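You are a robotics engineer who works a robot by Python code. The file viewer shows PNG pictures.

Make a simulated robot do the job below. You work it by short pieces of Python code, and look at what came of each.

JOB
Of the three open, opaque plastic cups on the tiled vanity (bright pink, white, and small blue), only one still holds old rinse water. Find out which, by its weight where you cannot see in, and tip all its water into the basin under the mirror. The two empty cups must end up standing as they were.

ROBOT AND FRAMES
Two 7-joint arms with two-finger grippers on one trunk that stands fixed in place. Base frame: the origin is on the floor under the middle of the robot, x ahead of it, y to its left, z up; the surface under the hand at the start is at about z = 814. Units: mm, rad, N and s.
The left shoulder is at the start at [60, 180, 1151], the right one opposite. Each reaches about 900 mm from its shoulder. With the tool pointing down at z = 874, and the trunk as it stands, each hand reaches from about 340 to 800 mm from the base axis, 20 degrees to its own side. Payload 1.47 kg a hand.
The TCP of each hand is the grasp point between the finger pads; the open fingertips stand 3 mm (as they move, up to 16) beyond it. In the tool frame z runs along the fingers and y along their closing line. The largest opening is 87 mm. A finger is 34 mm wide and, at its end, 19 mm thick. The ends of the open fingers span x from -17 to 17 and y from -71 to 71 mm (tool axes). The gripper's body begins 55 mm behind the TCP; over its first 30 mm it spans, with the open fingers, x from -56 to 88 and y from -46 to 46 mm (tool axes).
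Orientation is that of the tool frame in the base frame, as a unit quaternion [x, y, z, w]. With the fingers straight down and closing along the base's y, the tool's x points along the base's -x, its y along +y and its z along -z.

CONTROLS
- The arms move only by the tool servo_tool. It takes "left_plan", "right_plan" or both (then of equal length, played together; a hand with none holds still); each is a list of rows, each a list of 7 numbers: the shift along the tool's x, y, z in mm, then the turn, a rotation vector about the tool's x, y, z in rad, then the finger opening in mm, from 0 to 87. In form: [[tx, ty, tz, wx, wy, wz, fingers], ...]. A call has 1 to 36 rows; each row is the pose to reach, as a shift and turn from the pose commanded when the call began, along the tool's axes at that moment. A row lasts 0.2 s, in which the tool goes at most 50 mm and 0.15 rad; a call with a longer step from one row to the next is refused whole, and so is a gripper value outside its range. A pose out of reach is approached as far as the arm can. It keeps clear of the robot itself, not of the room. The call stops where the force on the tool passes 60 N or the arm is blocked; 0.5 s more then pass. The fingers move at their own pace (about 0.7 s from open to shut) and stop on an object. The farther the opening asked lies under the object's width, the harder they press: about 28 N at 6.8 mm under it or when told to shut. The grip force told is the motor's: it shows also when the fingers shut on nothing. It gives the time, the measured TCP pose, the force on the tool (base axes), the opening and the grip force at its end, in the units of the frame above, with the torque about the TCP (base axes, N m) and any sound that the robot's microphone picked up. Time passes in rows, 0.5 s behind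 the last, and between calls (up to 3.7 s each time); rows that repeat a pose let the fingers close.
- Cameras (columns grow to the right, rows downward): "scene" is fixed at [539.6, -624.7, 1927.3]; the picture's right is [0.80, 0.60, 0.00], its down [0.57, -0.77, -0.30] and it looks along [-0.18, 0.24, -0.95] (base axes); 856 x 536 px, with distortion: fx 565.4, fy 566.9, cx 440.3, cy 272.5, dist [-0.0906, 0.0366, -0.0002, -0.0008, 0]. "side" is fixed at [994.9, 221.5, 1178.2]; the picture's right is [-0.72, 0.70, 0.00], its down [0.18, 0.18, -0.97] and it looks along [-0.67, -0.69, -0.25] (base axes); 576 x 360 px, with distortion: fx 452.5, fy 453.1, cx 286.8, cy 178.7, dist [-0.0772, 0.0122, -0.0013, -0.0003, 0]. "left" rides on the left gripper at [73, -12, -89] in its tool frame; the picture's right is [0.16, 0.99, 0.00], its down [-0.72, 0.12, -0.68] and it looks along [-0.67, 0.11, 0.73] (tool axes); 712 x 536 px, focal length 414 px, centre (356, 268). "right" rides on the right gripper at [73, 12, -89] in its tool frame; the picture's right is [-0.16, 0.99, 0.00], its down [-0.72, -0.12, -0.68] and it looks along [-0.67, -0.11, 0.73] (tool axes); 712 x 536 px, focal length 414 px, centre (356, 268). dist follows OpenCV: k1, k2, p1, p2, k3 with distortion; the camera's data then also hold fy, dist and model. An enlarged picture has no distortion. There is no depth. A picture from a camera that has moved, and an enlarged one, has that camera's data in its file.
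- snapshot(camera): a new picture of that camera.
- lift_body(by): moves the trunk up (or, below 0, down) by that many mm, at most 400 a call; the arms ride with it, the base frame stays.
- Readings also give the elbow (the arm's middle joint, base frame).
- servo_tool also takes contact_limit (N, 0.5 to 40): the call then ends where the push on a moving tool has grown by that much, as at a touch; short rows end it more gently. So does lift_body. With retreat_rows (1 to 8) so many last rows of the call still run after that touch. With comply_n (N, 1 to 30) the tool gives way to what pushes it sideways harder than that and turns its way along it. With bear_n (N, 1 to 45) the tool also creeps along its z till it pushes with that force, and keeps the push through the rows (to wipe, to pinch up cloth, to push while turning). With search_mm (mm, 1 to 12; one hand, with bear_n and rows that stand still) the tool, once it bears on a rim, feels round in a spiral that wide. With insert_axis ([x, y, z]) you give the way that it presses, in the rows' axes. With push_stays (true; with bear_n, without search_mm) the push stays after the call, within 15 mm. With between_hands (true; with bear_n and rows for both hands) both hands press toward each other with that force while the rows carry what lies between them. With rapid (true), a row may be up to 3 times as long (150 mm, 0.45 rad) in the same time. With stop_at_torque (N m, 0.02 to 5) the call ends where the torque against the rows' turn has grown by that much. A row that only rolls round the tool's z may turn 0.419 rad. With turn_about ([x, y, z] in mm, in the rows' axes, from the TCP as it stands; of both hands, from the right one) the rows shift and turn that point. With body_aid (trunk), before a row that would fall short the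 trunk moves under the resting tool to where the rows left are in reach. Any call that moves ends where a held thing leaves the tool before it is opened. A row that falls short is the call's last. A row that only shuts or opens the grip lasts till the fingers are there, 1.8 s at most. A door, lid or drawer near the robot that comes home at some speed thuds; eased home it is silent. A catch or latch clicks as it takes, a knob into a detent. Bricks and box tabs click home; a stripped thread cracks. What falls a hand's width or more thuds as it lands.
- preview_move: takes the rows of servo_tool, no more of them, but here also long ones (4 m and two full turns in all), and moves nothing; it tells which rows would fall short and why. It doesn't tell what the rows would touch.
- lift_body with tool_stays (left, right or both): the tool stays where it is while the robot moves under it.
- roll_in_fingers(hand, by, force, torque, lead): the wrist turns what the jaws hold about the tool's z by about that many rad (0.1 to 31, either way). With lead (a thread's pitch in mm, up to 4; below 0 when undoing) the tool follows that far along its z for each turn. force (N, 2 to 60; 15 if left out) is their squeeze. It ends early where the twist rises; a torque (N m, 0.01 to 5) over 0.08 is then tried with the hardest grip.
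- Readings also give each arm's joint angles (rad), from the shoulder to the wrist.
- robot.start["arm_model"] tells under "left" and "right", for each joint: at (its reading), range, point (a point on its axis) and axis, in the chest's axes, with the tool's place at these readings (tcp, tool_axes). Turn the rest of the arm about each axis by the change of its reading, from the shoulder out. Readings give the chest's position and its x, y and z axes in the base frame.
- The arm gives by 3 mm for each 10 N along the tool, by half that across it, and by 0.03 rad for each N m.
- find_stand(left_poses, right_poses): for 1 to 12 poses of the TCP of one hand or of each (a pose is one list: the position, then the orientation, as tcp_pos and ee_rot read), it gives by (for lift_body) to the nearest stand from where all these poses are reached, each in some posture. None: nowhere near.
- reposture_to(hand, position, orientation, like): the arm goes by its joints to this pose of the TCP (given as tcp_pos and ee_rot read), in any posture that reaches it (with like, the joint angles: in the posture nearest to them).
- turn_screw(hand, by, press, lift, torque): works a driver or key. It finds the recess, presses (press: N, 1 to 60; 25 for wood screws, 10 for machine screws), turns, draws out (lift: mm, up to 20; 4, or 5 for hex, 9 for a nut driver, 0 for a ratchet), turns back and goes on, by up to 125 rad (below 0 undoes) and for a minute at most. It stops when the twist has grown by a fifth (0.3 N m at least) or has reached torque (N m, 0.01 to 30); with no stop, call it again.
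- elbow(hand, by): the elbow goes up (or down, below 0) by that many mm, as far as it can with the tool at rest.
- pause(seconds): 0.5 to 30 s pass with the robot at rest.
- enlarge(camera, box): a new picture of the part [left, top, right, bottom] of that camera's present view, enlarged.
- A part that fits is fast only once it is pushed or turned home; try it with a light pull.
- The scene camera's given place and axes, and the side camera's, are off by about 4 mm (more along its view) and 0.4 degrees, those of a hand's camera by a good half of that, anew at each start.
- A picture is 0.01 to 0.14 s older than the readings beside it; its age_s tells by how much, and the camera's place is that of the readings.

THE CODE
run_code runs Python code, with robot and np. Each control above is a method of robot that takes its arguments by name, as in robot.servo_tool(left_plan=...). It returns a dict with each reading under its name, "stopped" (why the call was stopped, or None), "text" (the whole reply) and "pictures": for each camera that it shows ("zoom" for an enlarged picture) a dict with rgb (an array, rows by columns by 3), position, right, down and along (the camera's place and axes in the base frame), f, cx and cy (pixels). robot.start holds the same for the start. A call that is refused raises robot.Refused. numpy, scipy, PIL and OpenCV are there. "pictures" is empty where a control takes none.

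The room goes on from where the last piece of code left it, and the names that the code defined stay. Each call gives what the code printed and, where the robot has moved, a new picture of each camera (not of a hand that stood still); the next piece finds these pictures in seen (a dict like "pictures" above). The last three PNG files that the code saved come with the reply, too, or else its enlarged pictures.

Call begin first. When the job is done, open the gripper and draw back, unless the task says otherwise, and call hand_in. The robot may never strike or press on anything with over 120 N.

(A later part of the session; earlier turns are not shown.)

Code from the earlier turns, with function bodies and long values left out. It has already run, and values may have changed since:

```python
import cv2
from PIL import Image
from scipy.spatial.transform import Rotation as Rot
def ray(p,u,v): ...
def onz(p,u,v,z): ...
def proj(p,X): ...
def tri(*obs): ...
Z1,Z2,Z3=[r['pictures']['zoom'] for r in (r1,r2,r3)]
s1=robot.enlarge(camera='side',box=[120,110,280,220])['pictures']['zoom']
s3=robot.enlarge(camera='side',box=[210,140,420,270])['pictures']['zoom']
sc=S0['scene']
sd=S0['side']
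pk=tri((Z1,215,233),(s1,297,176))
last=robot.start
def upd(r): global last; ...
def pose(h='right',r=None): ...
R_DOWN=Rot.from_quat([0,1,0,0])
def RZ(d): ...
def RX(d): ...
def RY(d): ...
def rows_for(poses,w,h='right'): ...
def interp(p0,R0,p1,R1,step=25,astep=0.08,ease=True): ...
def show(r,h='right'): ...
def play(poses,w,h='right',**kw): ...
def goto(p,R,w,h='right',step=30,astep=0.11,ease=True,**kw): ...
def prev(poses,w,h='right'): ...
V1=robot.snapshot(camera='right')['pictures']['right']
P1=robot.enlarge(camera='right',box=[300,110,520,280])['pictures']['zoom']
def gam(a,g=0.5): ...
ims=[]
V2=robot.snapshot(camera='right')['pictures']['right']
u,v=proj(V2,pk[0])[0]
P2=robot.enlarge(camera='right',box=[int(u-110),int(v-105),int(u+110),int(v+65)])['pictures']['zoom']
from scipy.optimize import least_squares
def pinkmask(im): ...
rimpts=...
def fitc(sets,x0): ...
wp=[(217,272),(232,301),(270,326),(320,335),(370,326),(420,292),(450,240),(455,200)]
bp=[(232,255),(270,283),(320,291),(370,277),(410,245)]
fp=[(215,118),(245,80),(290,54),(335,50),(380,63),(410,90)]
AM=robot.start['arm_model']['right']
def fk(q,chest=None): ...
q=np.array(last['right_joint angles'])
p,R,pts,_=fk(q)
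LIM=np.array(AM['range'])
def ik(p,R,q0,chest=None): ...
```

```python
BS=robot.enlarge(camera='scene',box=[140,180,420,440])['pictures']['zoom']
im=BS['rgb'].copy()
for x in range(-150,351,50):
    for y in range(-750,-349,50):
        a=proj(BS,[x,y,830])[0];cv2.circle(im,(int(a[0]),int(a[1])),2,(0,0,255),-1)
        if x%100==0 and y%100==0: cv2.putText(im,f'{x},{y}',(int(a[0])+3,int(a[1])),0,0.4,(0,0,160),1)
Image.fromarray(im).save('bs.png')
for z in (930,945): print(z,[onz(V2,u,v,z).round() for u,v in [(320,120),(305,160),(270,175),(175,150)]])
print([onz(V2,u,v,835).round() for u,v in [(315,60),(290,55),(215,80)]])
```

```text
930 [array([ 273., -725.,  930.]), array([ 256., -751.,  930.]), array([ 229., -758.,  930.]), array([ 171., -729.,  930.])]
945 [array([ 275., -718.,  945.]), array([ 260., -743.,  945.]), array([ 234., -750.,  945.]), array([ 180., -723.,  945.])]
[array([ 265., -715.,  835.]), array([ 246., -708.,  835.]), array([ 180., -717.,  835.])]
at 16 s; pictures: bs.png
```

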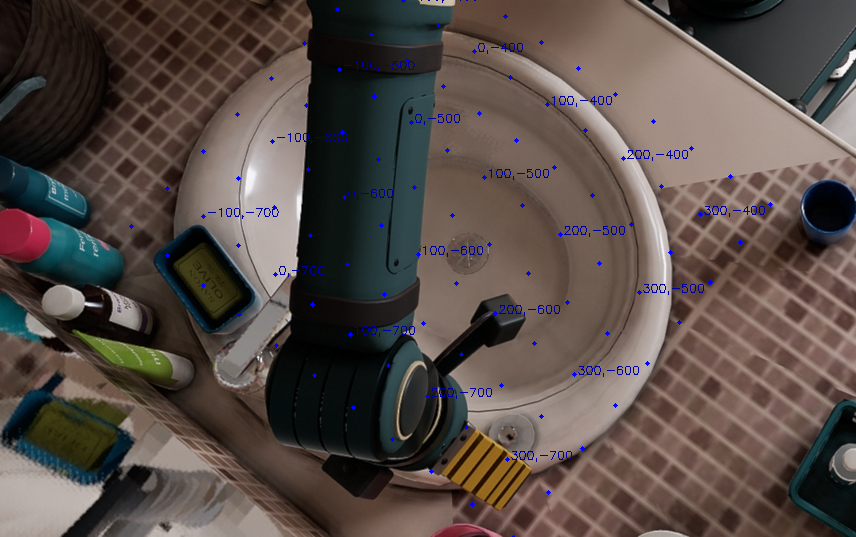

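```python
C0=np.array([339.5,-784.5,912.]); RR=38.8; LEAN=18
def grasp(opt):
    R=RX(-LEAN)*(RZ(180) if opt=='A' else RZ(0))*R_DOWN
    return C0+np.array([0,36.0,-17]),R
def pourpose(opt,psi,s,th,lip):
    pg,Rg=grasp(opt)
    M=RZ(psi)*RY(s*th)
    lip0=C0+np.array([s*RR,0,0])
    return np.array(lip)+M.apply(pg-lip0),M*Rg
def path(opt,psi,s,lip,thmax=120):
    pg,Rg=grasp(opt);p0,R0=pose()
    P=interp(p0,R0,pg+[0,0,150],Rg,ease=False)+interp(pg+[0,0,150],Rg,pg,Rg,ease=False)
    P+=interp(pg,Rg,pg+[0,60,130],Rg,ease=False)
    a=pourpose(opt,psi,s,0,np.array(lip)+[0,0,40]);P+=interp(*P[-1],*a,ease=False)
    n0=len(P)
    P+=[pourpose(opt,psi,s,t,lip) for t in np.arange(5,thmax+1,5)]
    return P,n0
res=[]
for dz in (0,-100):
  ch=np.array([30.6,0.1,1150.1+dz])
  for opt in 'AB':
    for s in (1,-1):
        for psi in range(-90,91,30):
            P,n0=path(opt,psi,s,[110,-550,950])
            q=np.array(last['right_joint angles']);worst=9;ok=True;reach=0
            for i,(p,R) in enumerate(P):
                q,e=ik(p,R,q,ch)
                if e>2e-3: ok=False;break
                worst=min(worst,np.min(np.minimum(q-LIM[:,0],LIM[:,1]-q)))
            pts=fk(q,ch)[2]
            if ok: print(dz,opt,s,psi,'margin',round(worst,2),q.round(2),'wrist',pts[5].round(),'elbow',pts[3].round())
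```

```text
0 B -1 -90 margin 0.02 [-0.14  2.04 -1.25  2.3   1.94 -0.74  0.61] wrist [ 205. -387.  901.] elbow [ 382. -112.  988.]
-100 A -1 30 margin 0.02 [-0.27 -1.45 -1.7   2.07  0.55  1.26  1.03] wrist [ -79. -549.  901.] elbow [-279. -316. 1044.]
-100 A -1 60 margin 0.11 [-0.51 -1.33 -1.74  1.77  0.44  1.74  1.29] wrist [ -54. -644.  901.] elbow [-231. -401. 1056.]
-100 B 1 -30 margin 0.02 [ 0.47  0.85 -0.74  1.92 -0.87  1.99 -0.6 ] wrist [ 299. -549.  901.] elbow [ 308. -401. 1204.]
-100 B 1 0 margin 0.02 [ 0.57  0.71 -0.47  2.22 -1.24  1.99 -0.19] wrist [ 273. -455.  901.] elbow [ 273. -413. 1236.]
-100 B -1 30 margin 0.02 [-0.27 -1.45 -1.7   2.07  0.55  1.26 -2.11] wrist [ -79. -549.  901.] elbow [-279. -316. 1044.]
-100 B -1 60 margin 0.09 [-0.63 -1.02 -2.09  1.77  0.62  1.92 -2.16] wrist [ -54. -644.  901.] elbow [-178. -441. 1142.]
at 16 s; pictures: none, as the robot has not moved
```

```python
def pourpose(opt,psi,gam,th,lip):
    pg,Rg=grasp(opt)
    h=RZ(gam).apply([0,1,0]); ax=np.cross([0,0,1],h)
    M=RZ(psi)*Rot.from_rotvec(ax*np.radians(th))
    lip0=C0+h*RR
    return np.array(lip)+M.apply(pg-lip0),M*Rg
def path(opt,psi,gam,lip,thmax=120):
    pg,Rg=grasp(opt);p0,R0=pose()
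    kw=dict(step=50,astep=0.2,ease=False)
    P=interp(p0,R0,pg+[0,0,150],Rg,**kw)+interp(pg+[0,0,150],Rg,pg,Rg,**kw)
    P+=interp(pg,Rg,pg+[0,60,130],Rg,**kw)
    a=pourpose(opt,psi,gam,0,np.array(lip)+[0,0,40]);P+=interp(*P[-1],*a,**kw)
    n0=len(P)
    P+=[pourpose(opt,psi,gam,t,lip) for t in np.arange(10,thmax+1,10)]
    return P,n0
import time;t0=time.time()
res=[]
for dz in (0,-120):
  ch=np.array([30.6,0.1,1150.1+dz])
  for opt,psis in (('A',(-45,30,60,90,120,150)),('B',(-150,-120,-90,-60,60,90))):
    for gm in (140,180,220):
        for psi in psis:
            P,n0=path(opt,psi,gm,[110,-560,920])
            q=np.array(last['right_joint angles']);worst=9;ok=True
            for i,(p,R) in enumerate(P):
                q,e=ik(p,R,q,ch)
                if e>2e-3: ok=False;break
                worst=min(worst,np.min(np.minimum(q-LIM[:,0],LIM[:,1]-q)))
            pts=fk(q,ch)[2]
            if ok: print(dz,opt,gm,psi,'margin',round(worst,2),q.round(2),'wrist',pts[5].round(),'elbow',pts[3].round())
print(time.time()-t0)
```

```text
0 A 140 120 margin 0.02 [ 0.8   1.03 -0.56  1.46 -0.72  1.99  0.45] wrist [ 296. -655.  934.] elbow [ 275. -469. 1215.]
0 A 140 150 margin 0.26 [ 0.62  0.97 -0.54  1.78 -1.04  1.75  0.68] wrist [ 319. -549.  934.] elbow [ 309. -429. 1250.]
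0 A 180 60 margin 0.02 [ 0.66  1.09 -0.82  1.45 -0.47  1.93  0.91] wrist [ 293. -665.  953.] elbow [ 307. -444. 1208.]
0 A 180 90 margin 0.22 [ 0.42  1.07 -0.85  1.77 -0.75  1.58  1.09] wrist [ 321. -560.  953.] elbow [ 351. -383. 1240.]
0 A 180 120 margin 0.28 [ 0.05  1.34 -1.14  2.11 -0.9   1.03  1.28] wrist [ 293. -455.  953.] elbow [ 416. -253. 1195.]
0 A 220 60 margin 0.02 [ 0.81  0.86 -0.18  2.05  1.86 -1.9  -0.89] wrist [ 296. -465.  934.] elbow [ 262. -460. 1270.]
0 A 220 90 margin 0.04 [ 0.8   0.89 -0.23  2.35  1.44 -1.95 -0.57] wrist [ 224. -385.  934.] elbow [ 269. -460. 1260.]
0 B 140 -150 margin 0.06 [-0.12  1.82 -1.2   2.4   1.6  -0.71  1.6 ] wrist [ 205. -374.  934.] elbow [ 412. -137. 1057.]
0 B 140 -60 margin 0.02 [ 2.23  0.84  0.31  2.21 -1.72 -1.75  0.76] wrist [ -76. -465.  934.] elbow [-112. -479. 1270.]
0 B 180 -120 margin 0.02 [ 2.23  0.79  0.3   2.27  1.57  1.73 -1.78] wrist [ -73. -455.  953.] elbow [-104. -475. 1289.]
0 B 180 -90 margin 0.02 [ 2.23  0.81  0.37  1.94  1.13  1.71 -1.42] wrist [-101. -560.  953.] elbow [-105. -478. 1281.]
0 B 180 -60 margin 0.09 [ 2.16  0.91  0.5   1.6   0.73  1.87 -1.13] wrist [ -73. -665.  953.] elbow [ -95. -497. 1245.]
0 B 220 -150 margin 0.08 [ 2.    0.82  0.08  1.95  1.36  1.92 -0.92] wrist [ -99. -549.  934.] elbow [ -57. -506. 1267.]
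0 B 220 -120 margin 0.02 [ 1.97  0.89  0.21  1.61  0.98  1.99 -0.65] wrist [ -76. -655.  934.] elbow [ -51. -516. 1241.]
-120 A 140 120 margin 0.17 [ 0.43  1.   -1.12  1.61 -0.64  1.84  0.09] wrist [ 296. -655.  934.] elbow [ 332. -395. 1147.]
-120 A 140 150 margin 0.26 [ 0.37  0.74 -0.8   1.93 -1.09  1.74  0.51] wrist [ 319. -549.  934.] elbow [ 298. -378. 1225.]
-120 A 180 60 margin 0.02 [ 0.51  0.87 -0.97  1.59 -0.61  1.99  0.8 ] wrist [ 293. -665.  953.] elbow [ 300. -413. 1179.]
-120 A 180 90 margin 0.39 [ 0.08  1.59 -1.75  1.91 -0.19  1.2   0.25] wrist [ 321. -560.  953.] elbow [ 420. -241. 1007.]
-120 A 180 120 margin 0.18 [ 0.5   0.49 -0.44  2.26 -1.44  1.82  1.41] wrist [ 293. -455.  953.] elbow [ 229. -388. 1279.]
-120 A 220 30 margin 0.08 [ 0.48  0.71 -0.69  1.86 -0.9   1.92  1.72] wrist [ 319. -571.  934.] elbow [ 280. -400. 1223.]
-120 A 220 60 margin 0.02 [ 0.72  0.52 -0.22  2.21 -1.34  1.99  2.07] wrist [ 296. -465.  934.] elbow [ 215. -419. 1259.]
-120 B 180 -90 margin 0.02 [ 1.99  0.45  0.03  2.08  1.29  1.99 -1.33] wrist [-101. -560.  953.] elbow [ -17. -451. 1262.]
-120 B 220 -150 margin 0.02 [ 2.03  0.49  0.07  2.1   1.41  1.99 -0.74] wrist [ -99. -549.  934.] elbow [ -27. -457. 1251.]
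-120 B 220 60 margin 0.02 [ 0.72  0.52 -0.21  2.21 -1.34  1.99 -1.07] wrist [ 296. -465.  934.] elbow [ 215. -419. 1259.]
7.430496454238892
at 16 s; pictures: none, as the robot has not moved
```

```python
pg,Rg=grasp('A')
prev([(pg+[0,10,150],Rg),(pg,Rg)],28)
r=goto(pg+[0,15,160],Rg,28)
r=goto(pg+[0,0,75],Rg,28,step=15)
V3=robot.snapshot(camera='right')['pictures']['right']
print(V3['position'],proj(V3,C0))
```

```text
every row is in reach
t 20.7 stopped None pos [339.5, -732.9, 1054.9] rot [0.988, 0.001, -0.001, 0.156] F [-0.5, -0.2, -0.3] T [0.0, 0.0, 0.05] w 29.4 gf 5.1 q [0.508, 0.511, -0.726, 1.449, 0.042, 0.696, 2.053] elb [228.1, -396.8, 1392.7]
t 22.7 stopped None pos [339.2, -749.3, 970.1] rot [0.988, 0.001, -0.001, 0.156] F [0.2, -0.7, -0.7] T [-0.03, -0.01, -0.02] w 29.4 gf 4.8 q [0.634, 0.668, -0.649, 1.412, 0.134, 0.569, 1.998] elb [247.9, -427.7, 1342.7]
[ 414.2 -733.6 1058.7] [[394.3   135.635]]
at 23 s; pictures: scene, right, side
```

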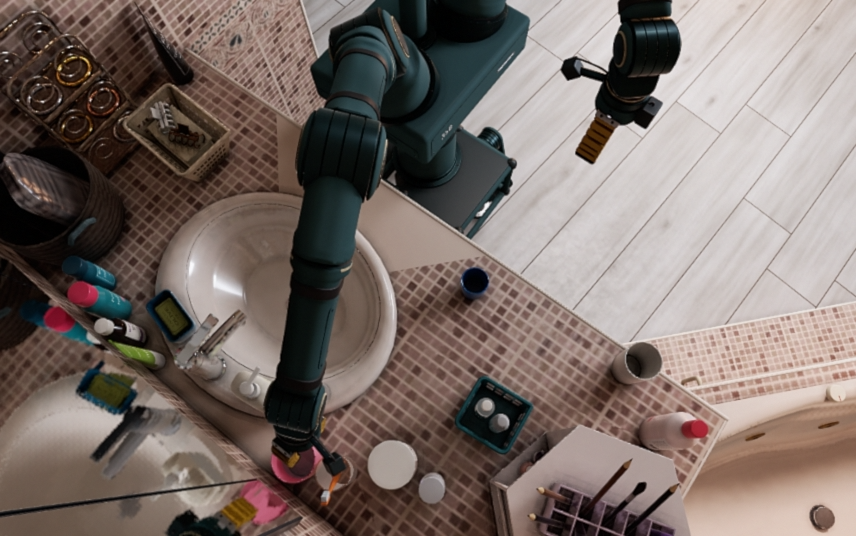

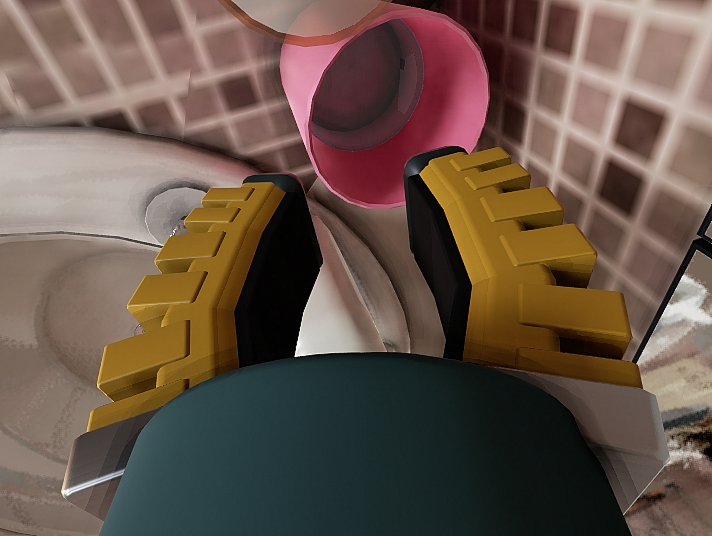

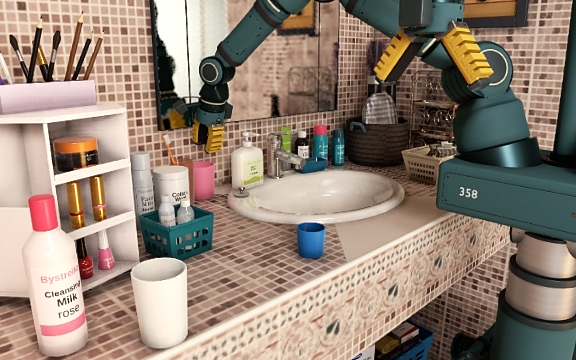

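```python
P3=robot.enlarge(camera='right',box=[240,0,540,226])['pictures']['zoom']
def circ(c,r,R=Rot.identity(),n=40): 
    a=np.linspace(0,2*np.pi,n,endpoint=False);return c+R.apply(np.stack([r*np.cos(a),r*np.sin(a),0*a],1))
def draw(P,X,im=None,col=(0,255,0)):
    im=P['rgb'].copy() if im is None else im
    for a in proj(P,X): cv2.circle(im,(int(round(a[0])),int(round(a[1]))),2,col,-1)
    return im
Image.fromarray(draw(P3,np.vstack([circ(C0,RR),circ(C0-[0,0,98],33.3)]))).save('p3.png')
def weigh(n=2,s=6):
    F=[];T=[]
    for i in range(n):
        r=upd(robot.pause(seconds=s));F.append(r['right_ft_force']);T.append(r['right_wrist_torque'])
    print('F',F,'T',T);return np.mean(F,0),np.mean(T,0)
F0,T0=weigh()
```

```text
F [[0.2, 0.3, 0.7], [0.4, 0.4, -0.3]] T [[-0.04, -0.03, 0.03], [-0.05, 0.0, 0.03]]
at 35 s; pictures: scene, side, p3.png
```

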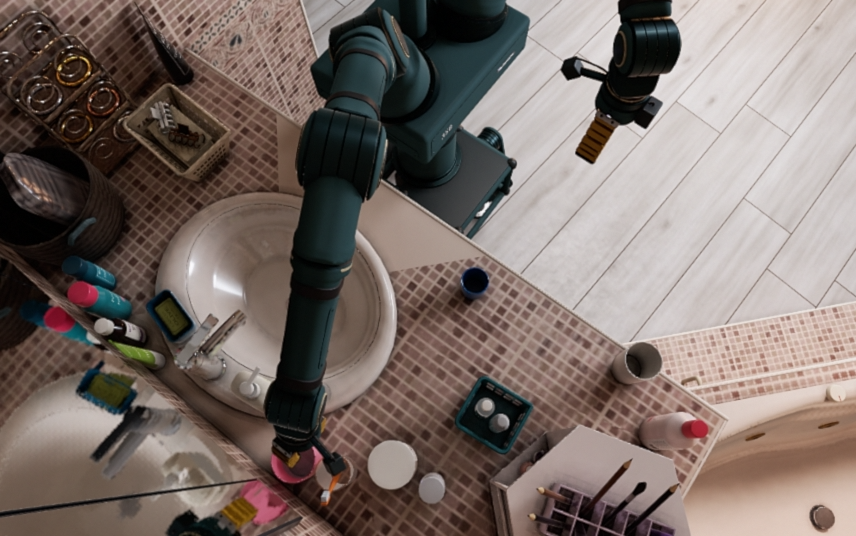

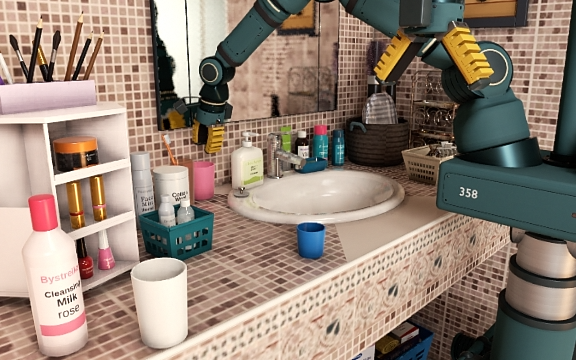

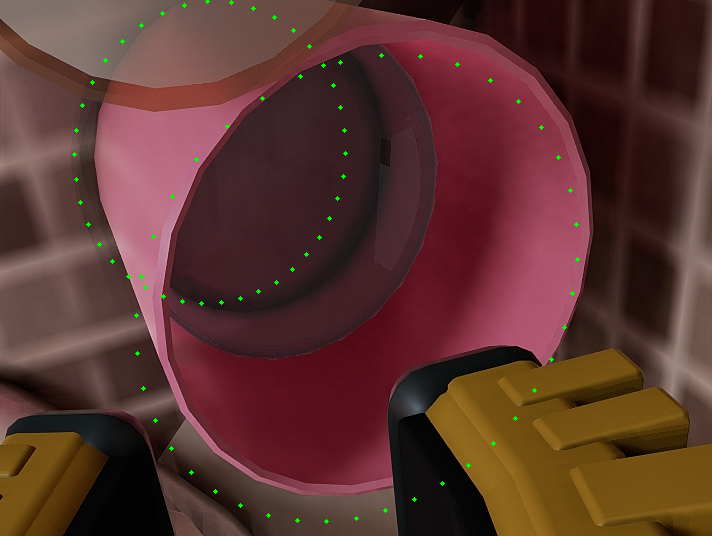

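```python
rimpts['P3']=(P3,[(154,298),(161,368),(185,420),(215,461),(265,486),(320,494),(385,489),(578,312),(592,235),(589,175),(573,118),(538,68),(488,35),(428,25),(370,30),(163,228),(192,165)])
print('hand',fitc([rimpts[k] for k in('P1','P2','P3')],[340,-787,910,38]))
print('P1,P3',fitc([rimpts[k] for k in('P1','P3')],[340,-787,910,38]))
print('P2,P3',fitc([rimpts[k] for k in('P2','P3')],[340,-787,910,38]))
print('all',fitc(list(rimpts.values()),[340,-787,910,38]))
P,pts=rimpts['P3']
for z in (900,905,910):
    s=least_squares(lambda x:[np.linalg.norm(onz(P,u,v,z)[:2]-x[:2])-x[2] for u,v in pts],[340,-787,38]);print(z,s.x,np.abs(s.fun).max().round(1))
print(last['text'])
```

```text
hand (array([ 339.119, -790.094,  902.546,   40.34 ]), np.float64(2.3898438253419556))
P1,P3 (array([ 338.197, -791.482,  901.502,   40.63 ]), np.float64(1.4867291078759166))
P2,P3 (array([ 339.642, -789.909,  902.352,   40.479]), np.float64(2.643565738779813))
all (array([ 340.008, -790.132,  902.56 ,   40.053]), np.float64(4.121195586039946))
900 [ 337.462 -792.254   41.519] 1.0
905 [ 339.879 -790.406   40.211] 1.0
910 [ 342.297 -788.558   38.903] 1.0
time_s: 34.7
left_tcp_pos: [458.2, -69.6, 1149.1]
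left_ee_rot: [-0.003, 1.0, 0.001, 0.0]
left_ft_force: [-0.5, 0.7, 0.0]
left_mean force: [-0.04, 0.0, -0.04]
left_wrist_torque: [0.0, 0.04, 0.0]
left_width: 87.0
left_gripper_force: 0.0
left_joint angles: [-0.644, 0.553, 0.002, 1.747, -0.319, 1.08, 0.834]
left_elbow: [240.5, 154.2, 1469.4]
right_tcp_pos: [339.4, -749.1, 970.4]
right_ee_rot: [0.988, 0.002, -0.001, 0.156]
right_ft_force: [0.4, 0.4, -0.3]
right_mean force: [-0.05, -0.15, 0.03]
right_wrist_torque: [-0.05, 0.0, 0.03]
right_width: 29.4
right_gripper_force: 4.2
right_joint angles: [0.634, 0.668, -0.649, 1.412, 0.133, 0.569, 1.998]
right_elbow: [246.6, -429.5, 1341.3]
trunk travel left (down, up): [-150.0, 80.0]
chest position: [30.6, 0.1, 1149.9]
chest axes: [[1.0, 0.0, 0.0], [0.0, 1.0, 0.0], [0.0, 0.0, 1.0]]
at 35 s; pictures: none, as the robot has not moved
```

```python
def weigh(n=2,s=6):
    F=[]
    for i in range(n):
        r=upd(robot.pause(seconds=s));F.append(r['right_mean force'])
    print('mean F',F);return np.mean(F,0)
def adj(P,d):
    B=np.stack([P['right'],P['down'],P['along']],1);B2=B@Rot.from_rotvec(np.radians(d[3:])).as_matrix()
    Q=dict(P);Q['position']=P['position']+B@d[:3];Q['right'],Q['down'],Q['along']=B2.T;return Q
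fp1=[(185,135),(215,112),(255,104),(300,110),(335,135)]
def f(x):
    c=x[:2];z=x[2];r=x[3];rf=x[4];dh=x[5:11];ds=x[11:17];zf=x[17]
    e=[]
    for k,(P,pts) in rimpts.items():
        Q=adj(P,ds if k=='Z1' else dh)
        e+=[(np.linalg.norm(onz(Q,u,v,z)[:2]-c)-r)/1.0 for u,v in pts]
    for P,pts in((P2,fp),(P1,fp1)):
        Q=adj(P,dh);e+=[(np.linalg.norm(onz(Q,u,v,zf+1)[:2]-c)-rf)/1.0 for u,v in pts]
    return np.r_[e,dh[:3]/2.5,dh[3:]/.25,ds[:3]/4,ds[3:]/.4,(zf-814)/1.5]
s=least_squares(f,np.r_[340,-789,905,40,34,np.zeros(12),814]);print(s.x,np.abs(s.fun).max());DH=s.x[5:11]
p,R=pose()
for nm,Q in(('raw',V3),('adj',adj(V3,DH))):
    o=R.inv().apply(Q['position']-p)
    out=[]
    for uv in[(318,265),(412,250)]:
        oo,d=ray(Q,*uv);d=R.inv().apply(d);out.append(o+d*(-17-o[0])/d[0])
    print(nm,o,out)
```

```text
[ 338.073 -788.063  907.688   39.042   32.566   -0.602    2.467    4.593
    0.229    0.038   -0.005   -1.19    -0.812    1.363    0.205   -0.138
    0.102  815.073] 1.837317914644009
raw [ 74.626  12.778 -88.881] [array([-17.   , -15.386,  14.7  ]), array([-17.   ,  16.64 ,  16.571])]
adj [ 69.853  11.39  -87.198] [array([-17.   , -15.271,  11.768]), array([-17.   ,  15.219,  13.543])]
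at 35 s; pictures: none, as the robot has not moved
```

```python
C0=np.array([338.6,-788.5,907.]);RR=39.3
pg,Rg=grasp('A');pg=pg+[0,0.5,0];print(pg)
r=goto(pg+[0,0,30],Rg,28,step=8,contact_limit=4)
A=robot.enlarge(camera='side',box=[140,100,280,210])['pictures']['zoom']
B=robot.enlarge(camera='scene',box=[220,380,400,520])['pictures']['zoom']
```

```text
[ 338.6 -752.   890. ]
t 37.6 stopped None pos [338.3, -750.4, 919.4] rot [0.988, -0.003, -0.001, 0.155] F [0.1, 0.0, -0.5] T [0.04, 0.0, 0.03] w 29.4 gf 4.4 q [0.684, 0.759, -0.614, 1.393, 0.175, 0.496, 1.988] elb [259.1, -438.0, 1315.6]
at 38 s; pictures: scene, right, side, 046_zoom.png, 047_zoom.png
```

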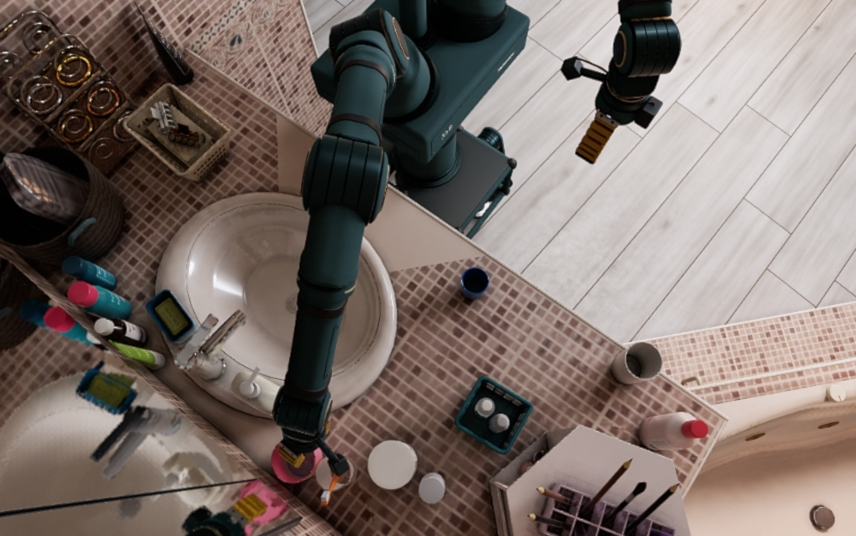

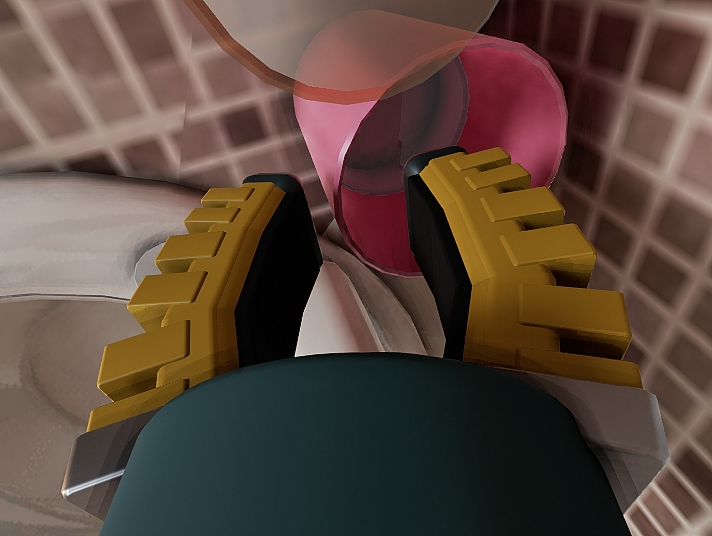

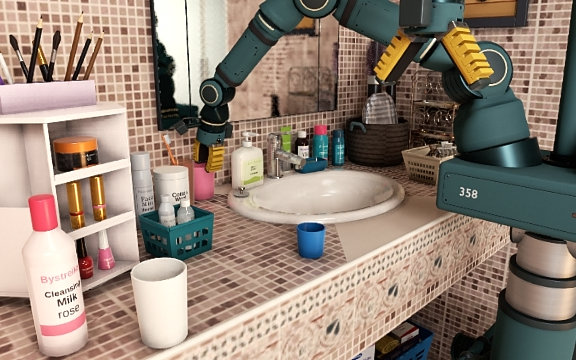

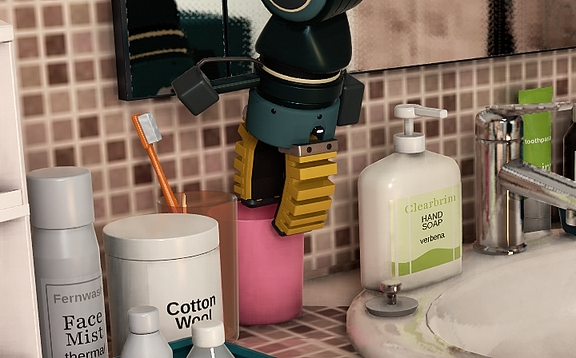

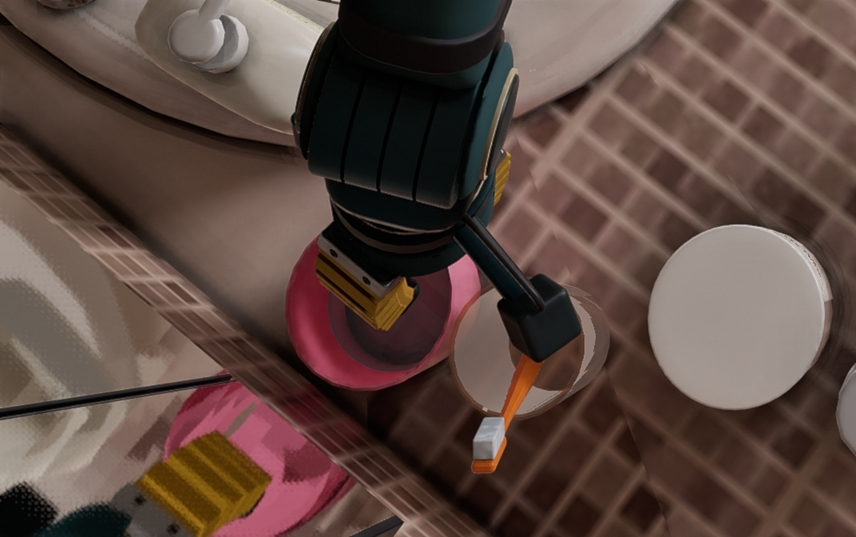

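```python
r=goto(pg+[0,0,-1],Rg,28,step=6,contact_limit=3)
V4=robot.snapshot(camera='right')['pictures']['right']
Image.fromarray(draw(adj(V4,DH),np.vstack([circ(C0,RR),circ(C0-[0,0,93],32.6)]))).save('v4.png')
A=robot.enlarge(camera='side',box=[140,100,280,210])['pictures']['zoom'];Image.fromarray(A['rgb']).save('a.png')
```

```text
t 39.5 stopped None pos [338.8, -752.0, 889.7] rot [0.987, 0.003, 0.001, 0.159] F [-0.8, 0.0, 0.6] T [0.0, -0.01, -0.02] w 29.4 gf 4.0 q [0.717, 0.813, -0.586, 1.374, 0.195, 0.449, 1.972] elb [261.6, -447.1, 1293.2]
at 40 s; pictures: scene, right, side, v4.png, a.png
```

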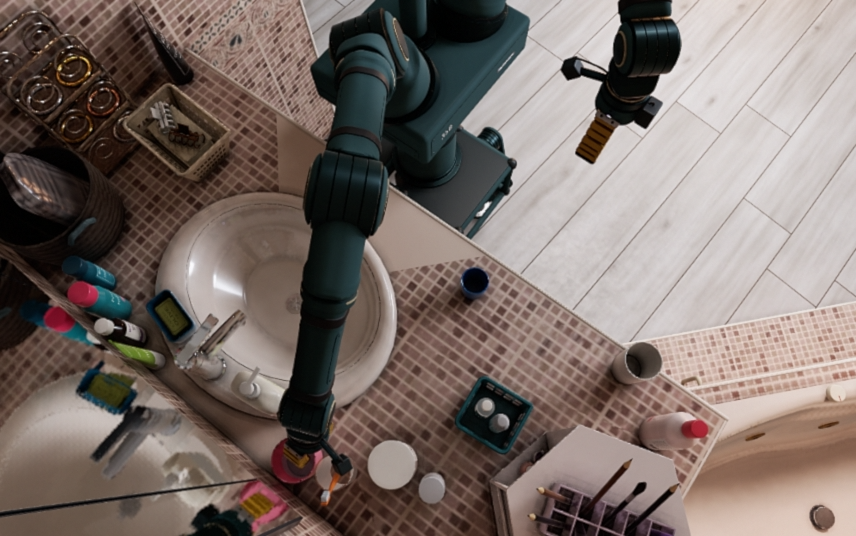

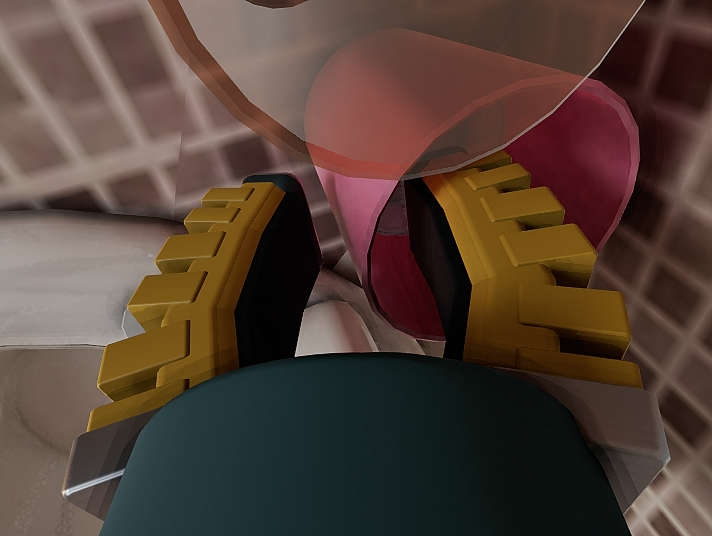

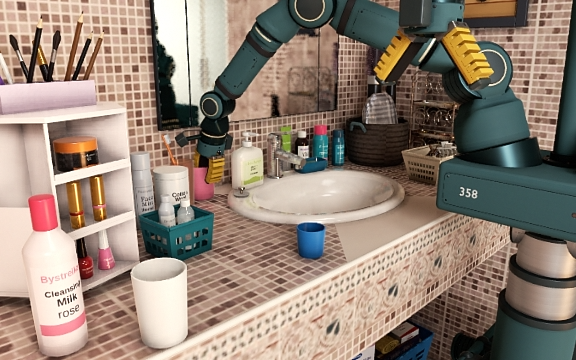

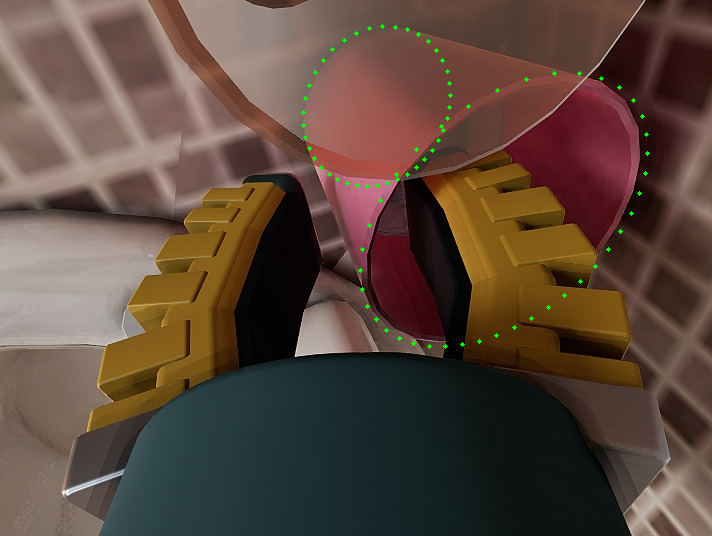

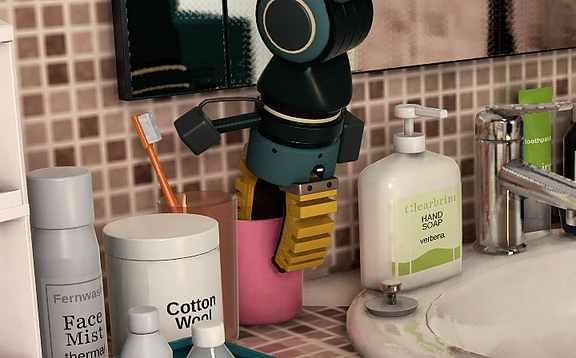

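```python
r=upd(robot.servo_tool(right_plan=[[0,0,0,0,0,0,w] for w in (22,16,12,8,4,0,0,0)]));show(r);print(r.get('right_mean force'))
V5=robot.snapshot(camera='right')['pictures']['right']
Image.fromarray(draw(adj(V5,DH),np.vstack([circ(C0,RR),circ(C0-[0,0,93],32.6)]))).save('v5.png')
A=robot.enlarge(camera='side',box=[140,100,280,210])['pictures']['zoom'];Image.fromarray(A['rgb']).save('a.png')
```

```text
t 43.1 stopped None pos [340.1, -752.2, 891.8] rot [0.987, 0.001, 0.002, 0.158] F [0.4, 0.5, 2.3] T [0.06, -0.01, 0.05] w 0.2 gf 25.5 q [0.719, 0.812, -0.585, 1.374, 0.195, 0.45, 1.97] elb [260.4, -449.3, 1293.3]
[0.01, 0.14, 0.5]
at 43 s; pictures: scene, right, side, v5.png, a.png
```

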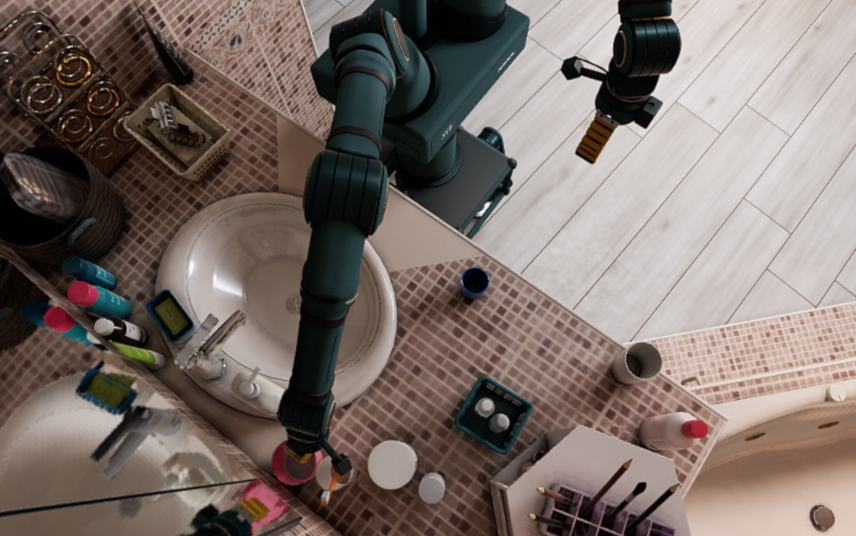

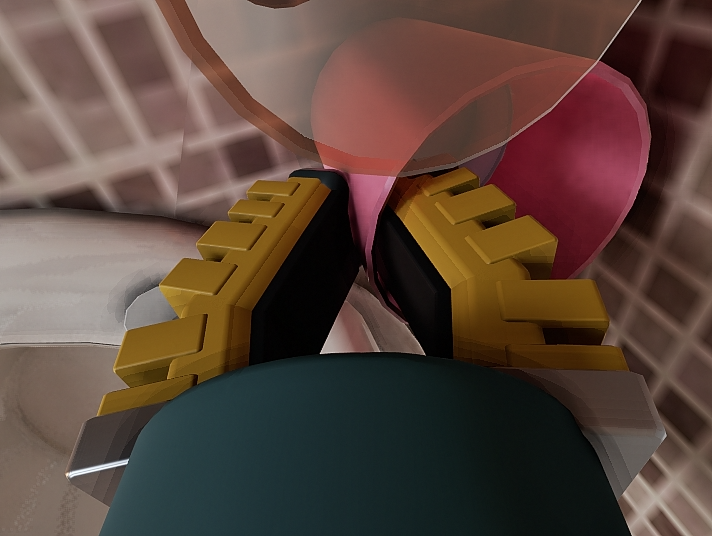

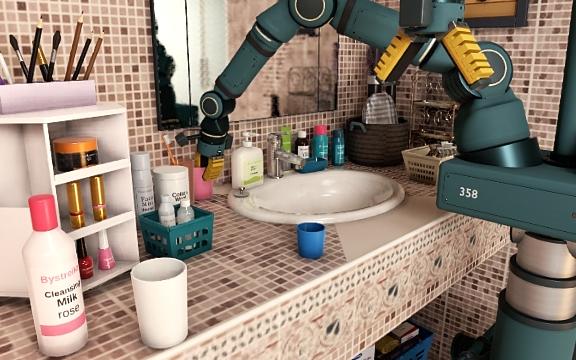

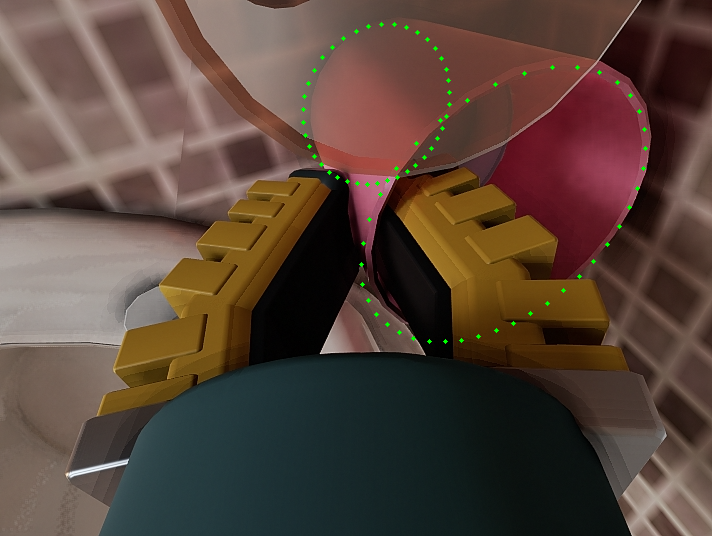

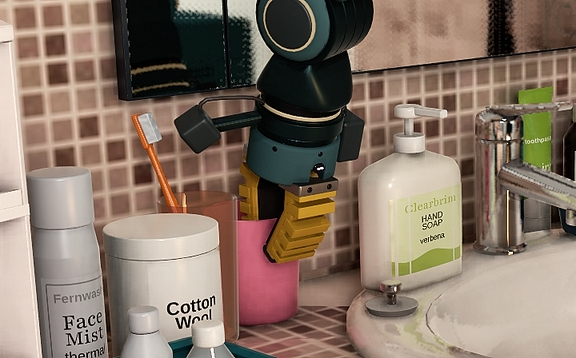

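```python
pG,RG=pose()
r=goto(pG+[-3,1,15],Rg,0,step=3)
Ffull=weigh(2,4)
V6=robot.snapshot(camera='right')['pictures']['right']
A=robot.enlarge(camera='side',box=[140,100,280,210])['pictures']['zoom'];Image.fromarray(A['rgb']).save('a.png')
show(last)
```

```text
t 44.9 stopped None pos [337.0, -752.9, 904.2] rot [0.988, 0.001, 0.001, 0.157] F [0.6, -1.0, -2.8] T [0.08, -0.02, 0.0] w 0.2 gf 24.6 q [0.707, 0.782, -0.597, 1.389, 0.19, 0.464, 1.965] elb [259.6, -445.9, 1304.6]
mean F [[0.08, 0.09, -2.01], [0.16, -0.03, -1.95]]
t 52.9 stopped None pos [337.1, -752.8, 904.2] rot [0.988, 0.001, 0.001, 0.157] F [-0.9, 0.9, -1.5] T [0.09, 0.0, 0.0] w 0.2 gf 24.2 q [0.707, 0.784, -0.597, 1.389, 0.19, 0.464, 1.967] elb [259.6, -445.9, 1304.6]
at 53 s; pictures: scene, right, side, a.png
```

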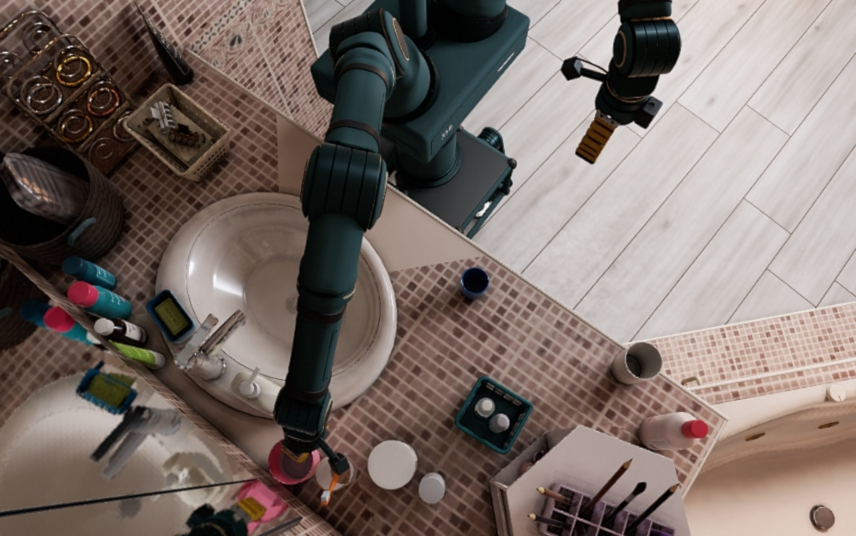

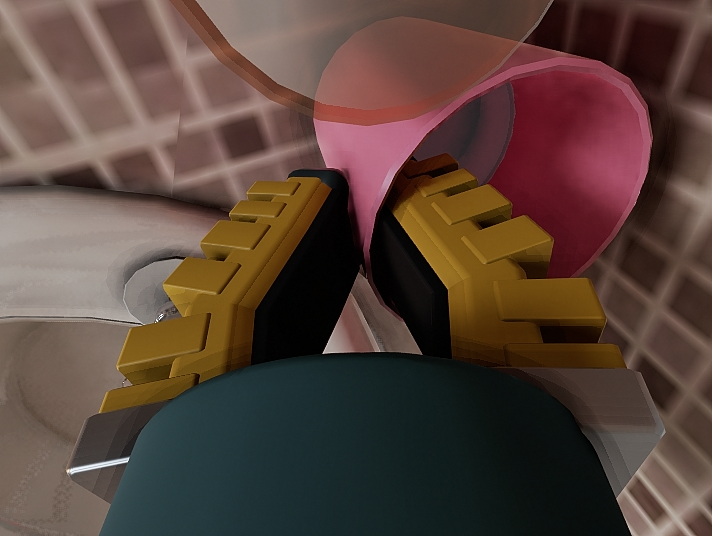

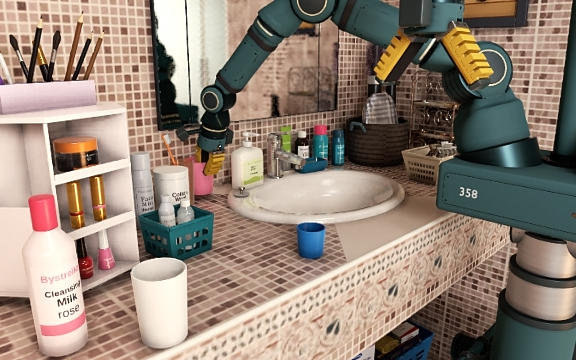

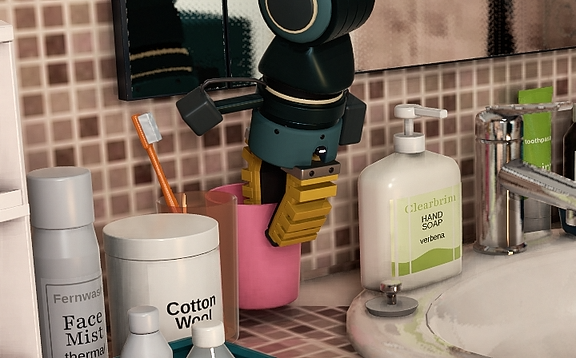

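```python
gp1=[(413,292),(428,238),(480,198),(555,184),(620,200),(651,255),(640,310),(590,362),(520,380),(450,358)]
gp4=[(150,0),(180,60),(230,118),(305,166),(400,179),(480,163),(555,112),(610,52),(643,5)]
print('glass',fitc([(adj(P1,DH),gp1),(adj(V4,DH),gp4)],[410,-760,930,33]))
def spline(keys,n):
    from scipy.interpolate import PchipInterpolator
    K=np.array(keys,float);d=np.r_[0,np.cumsum(np.linalg.norm(np.diff(K,axis=0),axis=1))]
    s=np.linspace(0,1,n+1)[1:];s=s*s*(3-2*s)
    return PchipInterpolator(d,K)(s*d[-1])
p0,_=pose()
OUT=[p0,[331,-743,925],[328,-712,965],[326,-650,1000]]
P=[(p,Rg) for p in spline(OUT,24)]
r=play(P,0)
```

```text
glass (array([ 409.072, -761.702,  930.635,   30.385]), np.float64(1.6663711310369784))
t 57.9 stopped None pos [327.7, -649.3, 998.7] rot [0.988, -0.003, 0.0, 0.157] F [-0.3, -0.8, -1.6] T [0.09, 0.0, -0.01] w 0.2 gf 24.7 q [0.295, 0.476, -0.852, 1.817, 0.005, 0.419, 2.161] elb [231.6, -360.7, 1416.2]
at 58 s; pictures: scene, right, side
```

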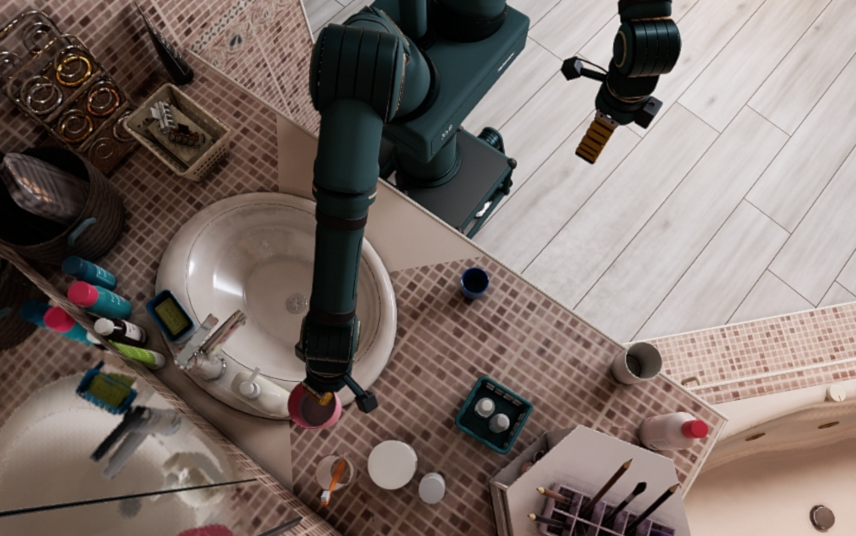

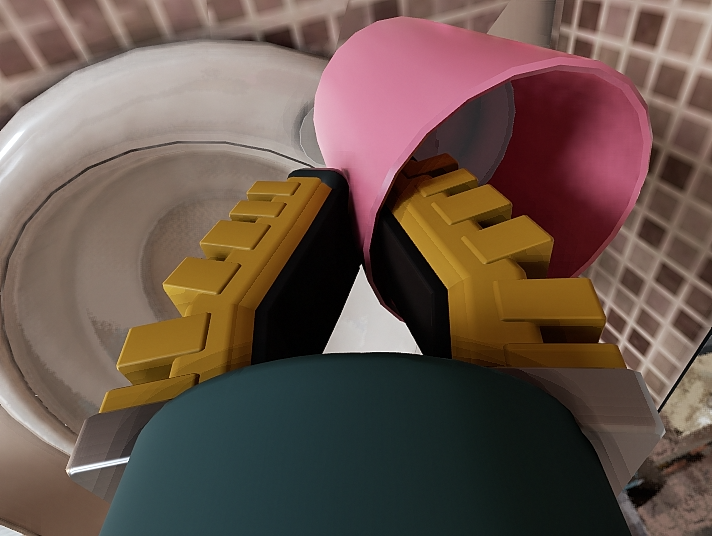

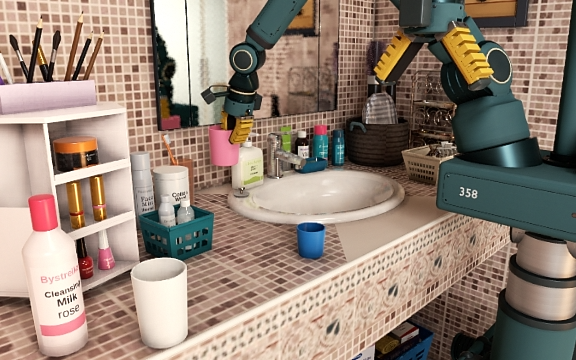

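```python
# cup relative to the tool (rim centre), as gripped
CT=Rg.inv().apply(np.array([340.5,-791.,906.])-pG)
def pp(th,lip,psi=100):
    M=RZ(psi)*RX(th)   # mouth goes toward -n
    R=M*Rg
    lipT=CT+Rg.inv().apply([0,-RR,0])
    return np.array(lip,float)-R.apply(lipT),R
def lipat(th):
    from scipy.interpolate import PchipInterpolator
    return PchipInterpolator([0,45,90,125],[[185,-535,975],[100,-545,885],[95,-545,880],[100,-545,920]])(th)
mid=(np.array([290,-540,1000.]),RZ(25)*Rg)
p0,R0=pose()
seq=[mid,pp(0,lipat(0))]+[pp(t,lipat(t)) for t in range(10,121,10)]
prev(seq,0)
q=np.array(last['right_joint angles'])
for p,R in seq:
    q,e=ik(p,R,q);print(p.round(),q.round(2),round(e,4),fk(q)[2][5].round(),fk(q)[2][3].round())
```

```text
every row is in reach
[ 290. -540. 1000.] [ 0.03  0.23 -0.99  2.25 -0.28  0.16  1.99] 0.0 [ 265. -486. 1183.] [ 163. -332. 1466.]
[ 108. -549.  961.] [ 1.86  0.2   0.28  2.22  0.55  0.51 -0.71] 0.0 [  50. -559. 1144.] [  40. -400. 1442.]
[  80. -552.  946.] [ 1.74  0.21  0.17  2.23  0.28  0.4  -0.46] 0.0 [  53. -557. 1136.] [  47. -405. 1438.]
[  56. -555.  934.] [ 1.52  0.23 -0.05  2.23 -0.08  0.32 -0.09] 0.0 [  63. -554. 1126.] [  65. -412. 1433.]
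[  41. -557.  927.] [ 1.19  0.28 -0.36  2.24 -0.45  0.29  0.32] 0.0 [  80. -550. 1115.] [  98. -418. 1425.]
[  35. -557.  927.] [ 0.87  0.35 -0.65  2.25 -0.73  0.32  0.67] 0.0 [ 106. -545. 1105.] [ 142. -417. 1416.]
[  39. -556.  935.] [ 0.64  0.43 -0.83  2.25 -0.87  0.41  0.91] 0.0 [ 139. -538. 1098.] [ 185. -409. 1407.]
[  47. -554.  943.] [ 0.5   0.53 -0.9   2.23 -0.92  0.54  1.05] 0.0 [ 174. -532. 1086.] [ 224. -399. 1393.]
[  57. -552.  950.] [ 0.42  0.63 -0.93  2.2  -0.92  0.67  1.13] 0.0 [ 206. -526. 1068.] [ 260. -390. 1373.]
[  68. -550.  955.] [ 0.37  0.73 -0.92  2.16 -0.9   0.81  1.18] 0.0 [ 236. -521. 1045.] [ 293. -381. 1348.]
[  81. -548.  958.] [ 0.34  0.85 -0.91  2.1  -0.86  0.96  1.2 ] 0.0 [ 261. -516. 1018.] [ 322. -373. 1318.]
[  95. -545.  964.] [ 0.32  0.95 -0.91  2.04 -0.83  1.1   1.21] 0.0 [ 283. -512.  991.] [ 346. -363. 1287.]
[ 110. -543.  974.] [ 0.3   1.04 -0.91  1.98 -0.81  1.25  1.2 ] 0.0 [ 299. -510.  967.] [ 364. -353. 1260.]
[ 125. -541.  986.] [ 0.29  1.13 -0.93  1.93 -0.8   1.4   1.19] 0.0 [ 311. -508.  946.] [ 377. -343. 1234.]
at 58 s; pictures: scene, side
```

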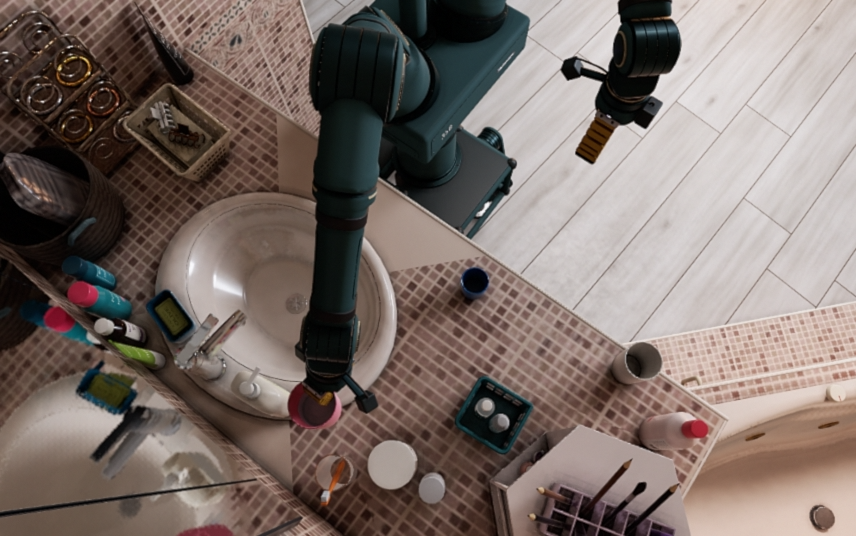

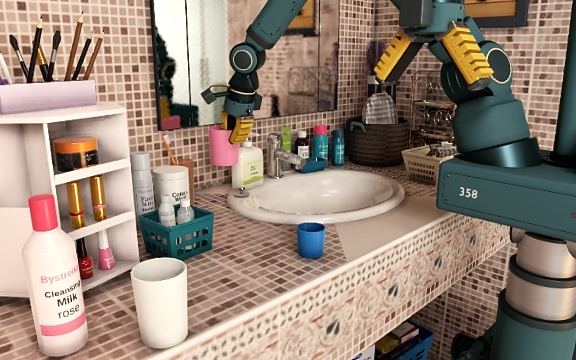

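```python
from scipy.interpolate import PchipInterpolator
_lip=PchipInterpolator([0,45,90,125],[[265,-550,980],[115,-548,890],[95,-545,880],[100,-545,920]])
def lipat(th): return _lip(th)
p0,R0=pose();p1,R1=pp(0,lipat(0));print(p1)
n=32
ps=spline([p0,[305,-600,1000],[250,-572,990],p1],n)
s=np.linspace(0,1,n+1)[1:];s=s*s*(3-2*s)
CARRY=[(p,RZ(100*a)*Rg) for p,a in zip(ps,s)]
q=np.array(last['right_joint angles'])
for i,(p,R) in enumerate(CARRY):
    q,e=ik(p,R,q)
    if i%5==0: print(q.round(2))
prev(CARRY,0)
r=play(CARRY,0)
```

```text
[ 188.156 -563.956  965.8  ]
[ 0.3   0.47 -0.85  1.82  0.    0.42  2.15]
[ 0.31  0.41 -0.8   1.9  -0.05  0.35  2.03]
[ 0.44  0.28 -0.64  2.04 -0.11  0.26  1.73]
[ 0.91  0.17 -0.21  2.15  0.07  0.22  1.05]
[1.38 0.16 0.15 2.18 0.41 0.31 0.22]
[ 1.56  0.2   0.24  2.17  0.46  0.42 -0.22]
[ 1.61  0.22  0.25  2.15  0.44  0.47 -0.39]
every row is in reach
t 64.6 stopped None pos [186.4, -565.4, 966.9] rot [0.636, 0.756, 0.118, 0.101] F [-0.1, 0.1, -0.6] T [-0.01, 0.08, 0.0] w 0.2 gf 25.0 q [1.569, 0.218, 0.199, 2.149, 0.457, 0.476, -0.415] elb [67.4, -407.7, 1438.7]
at 65 s; pictures: scene, right, side
```

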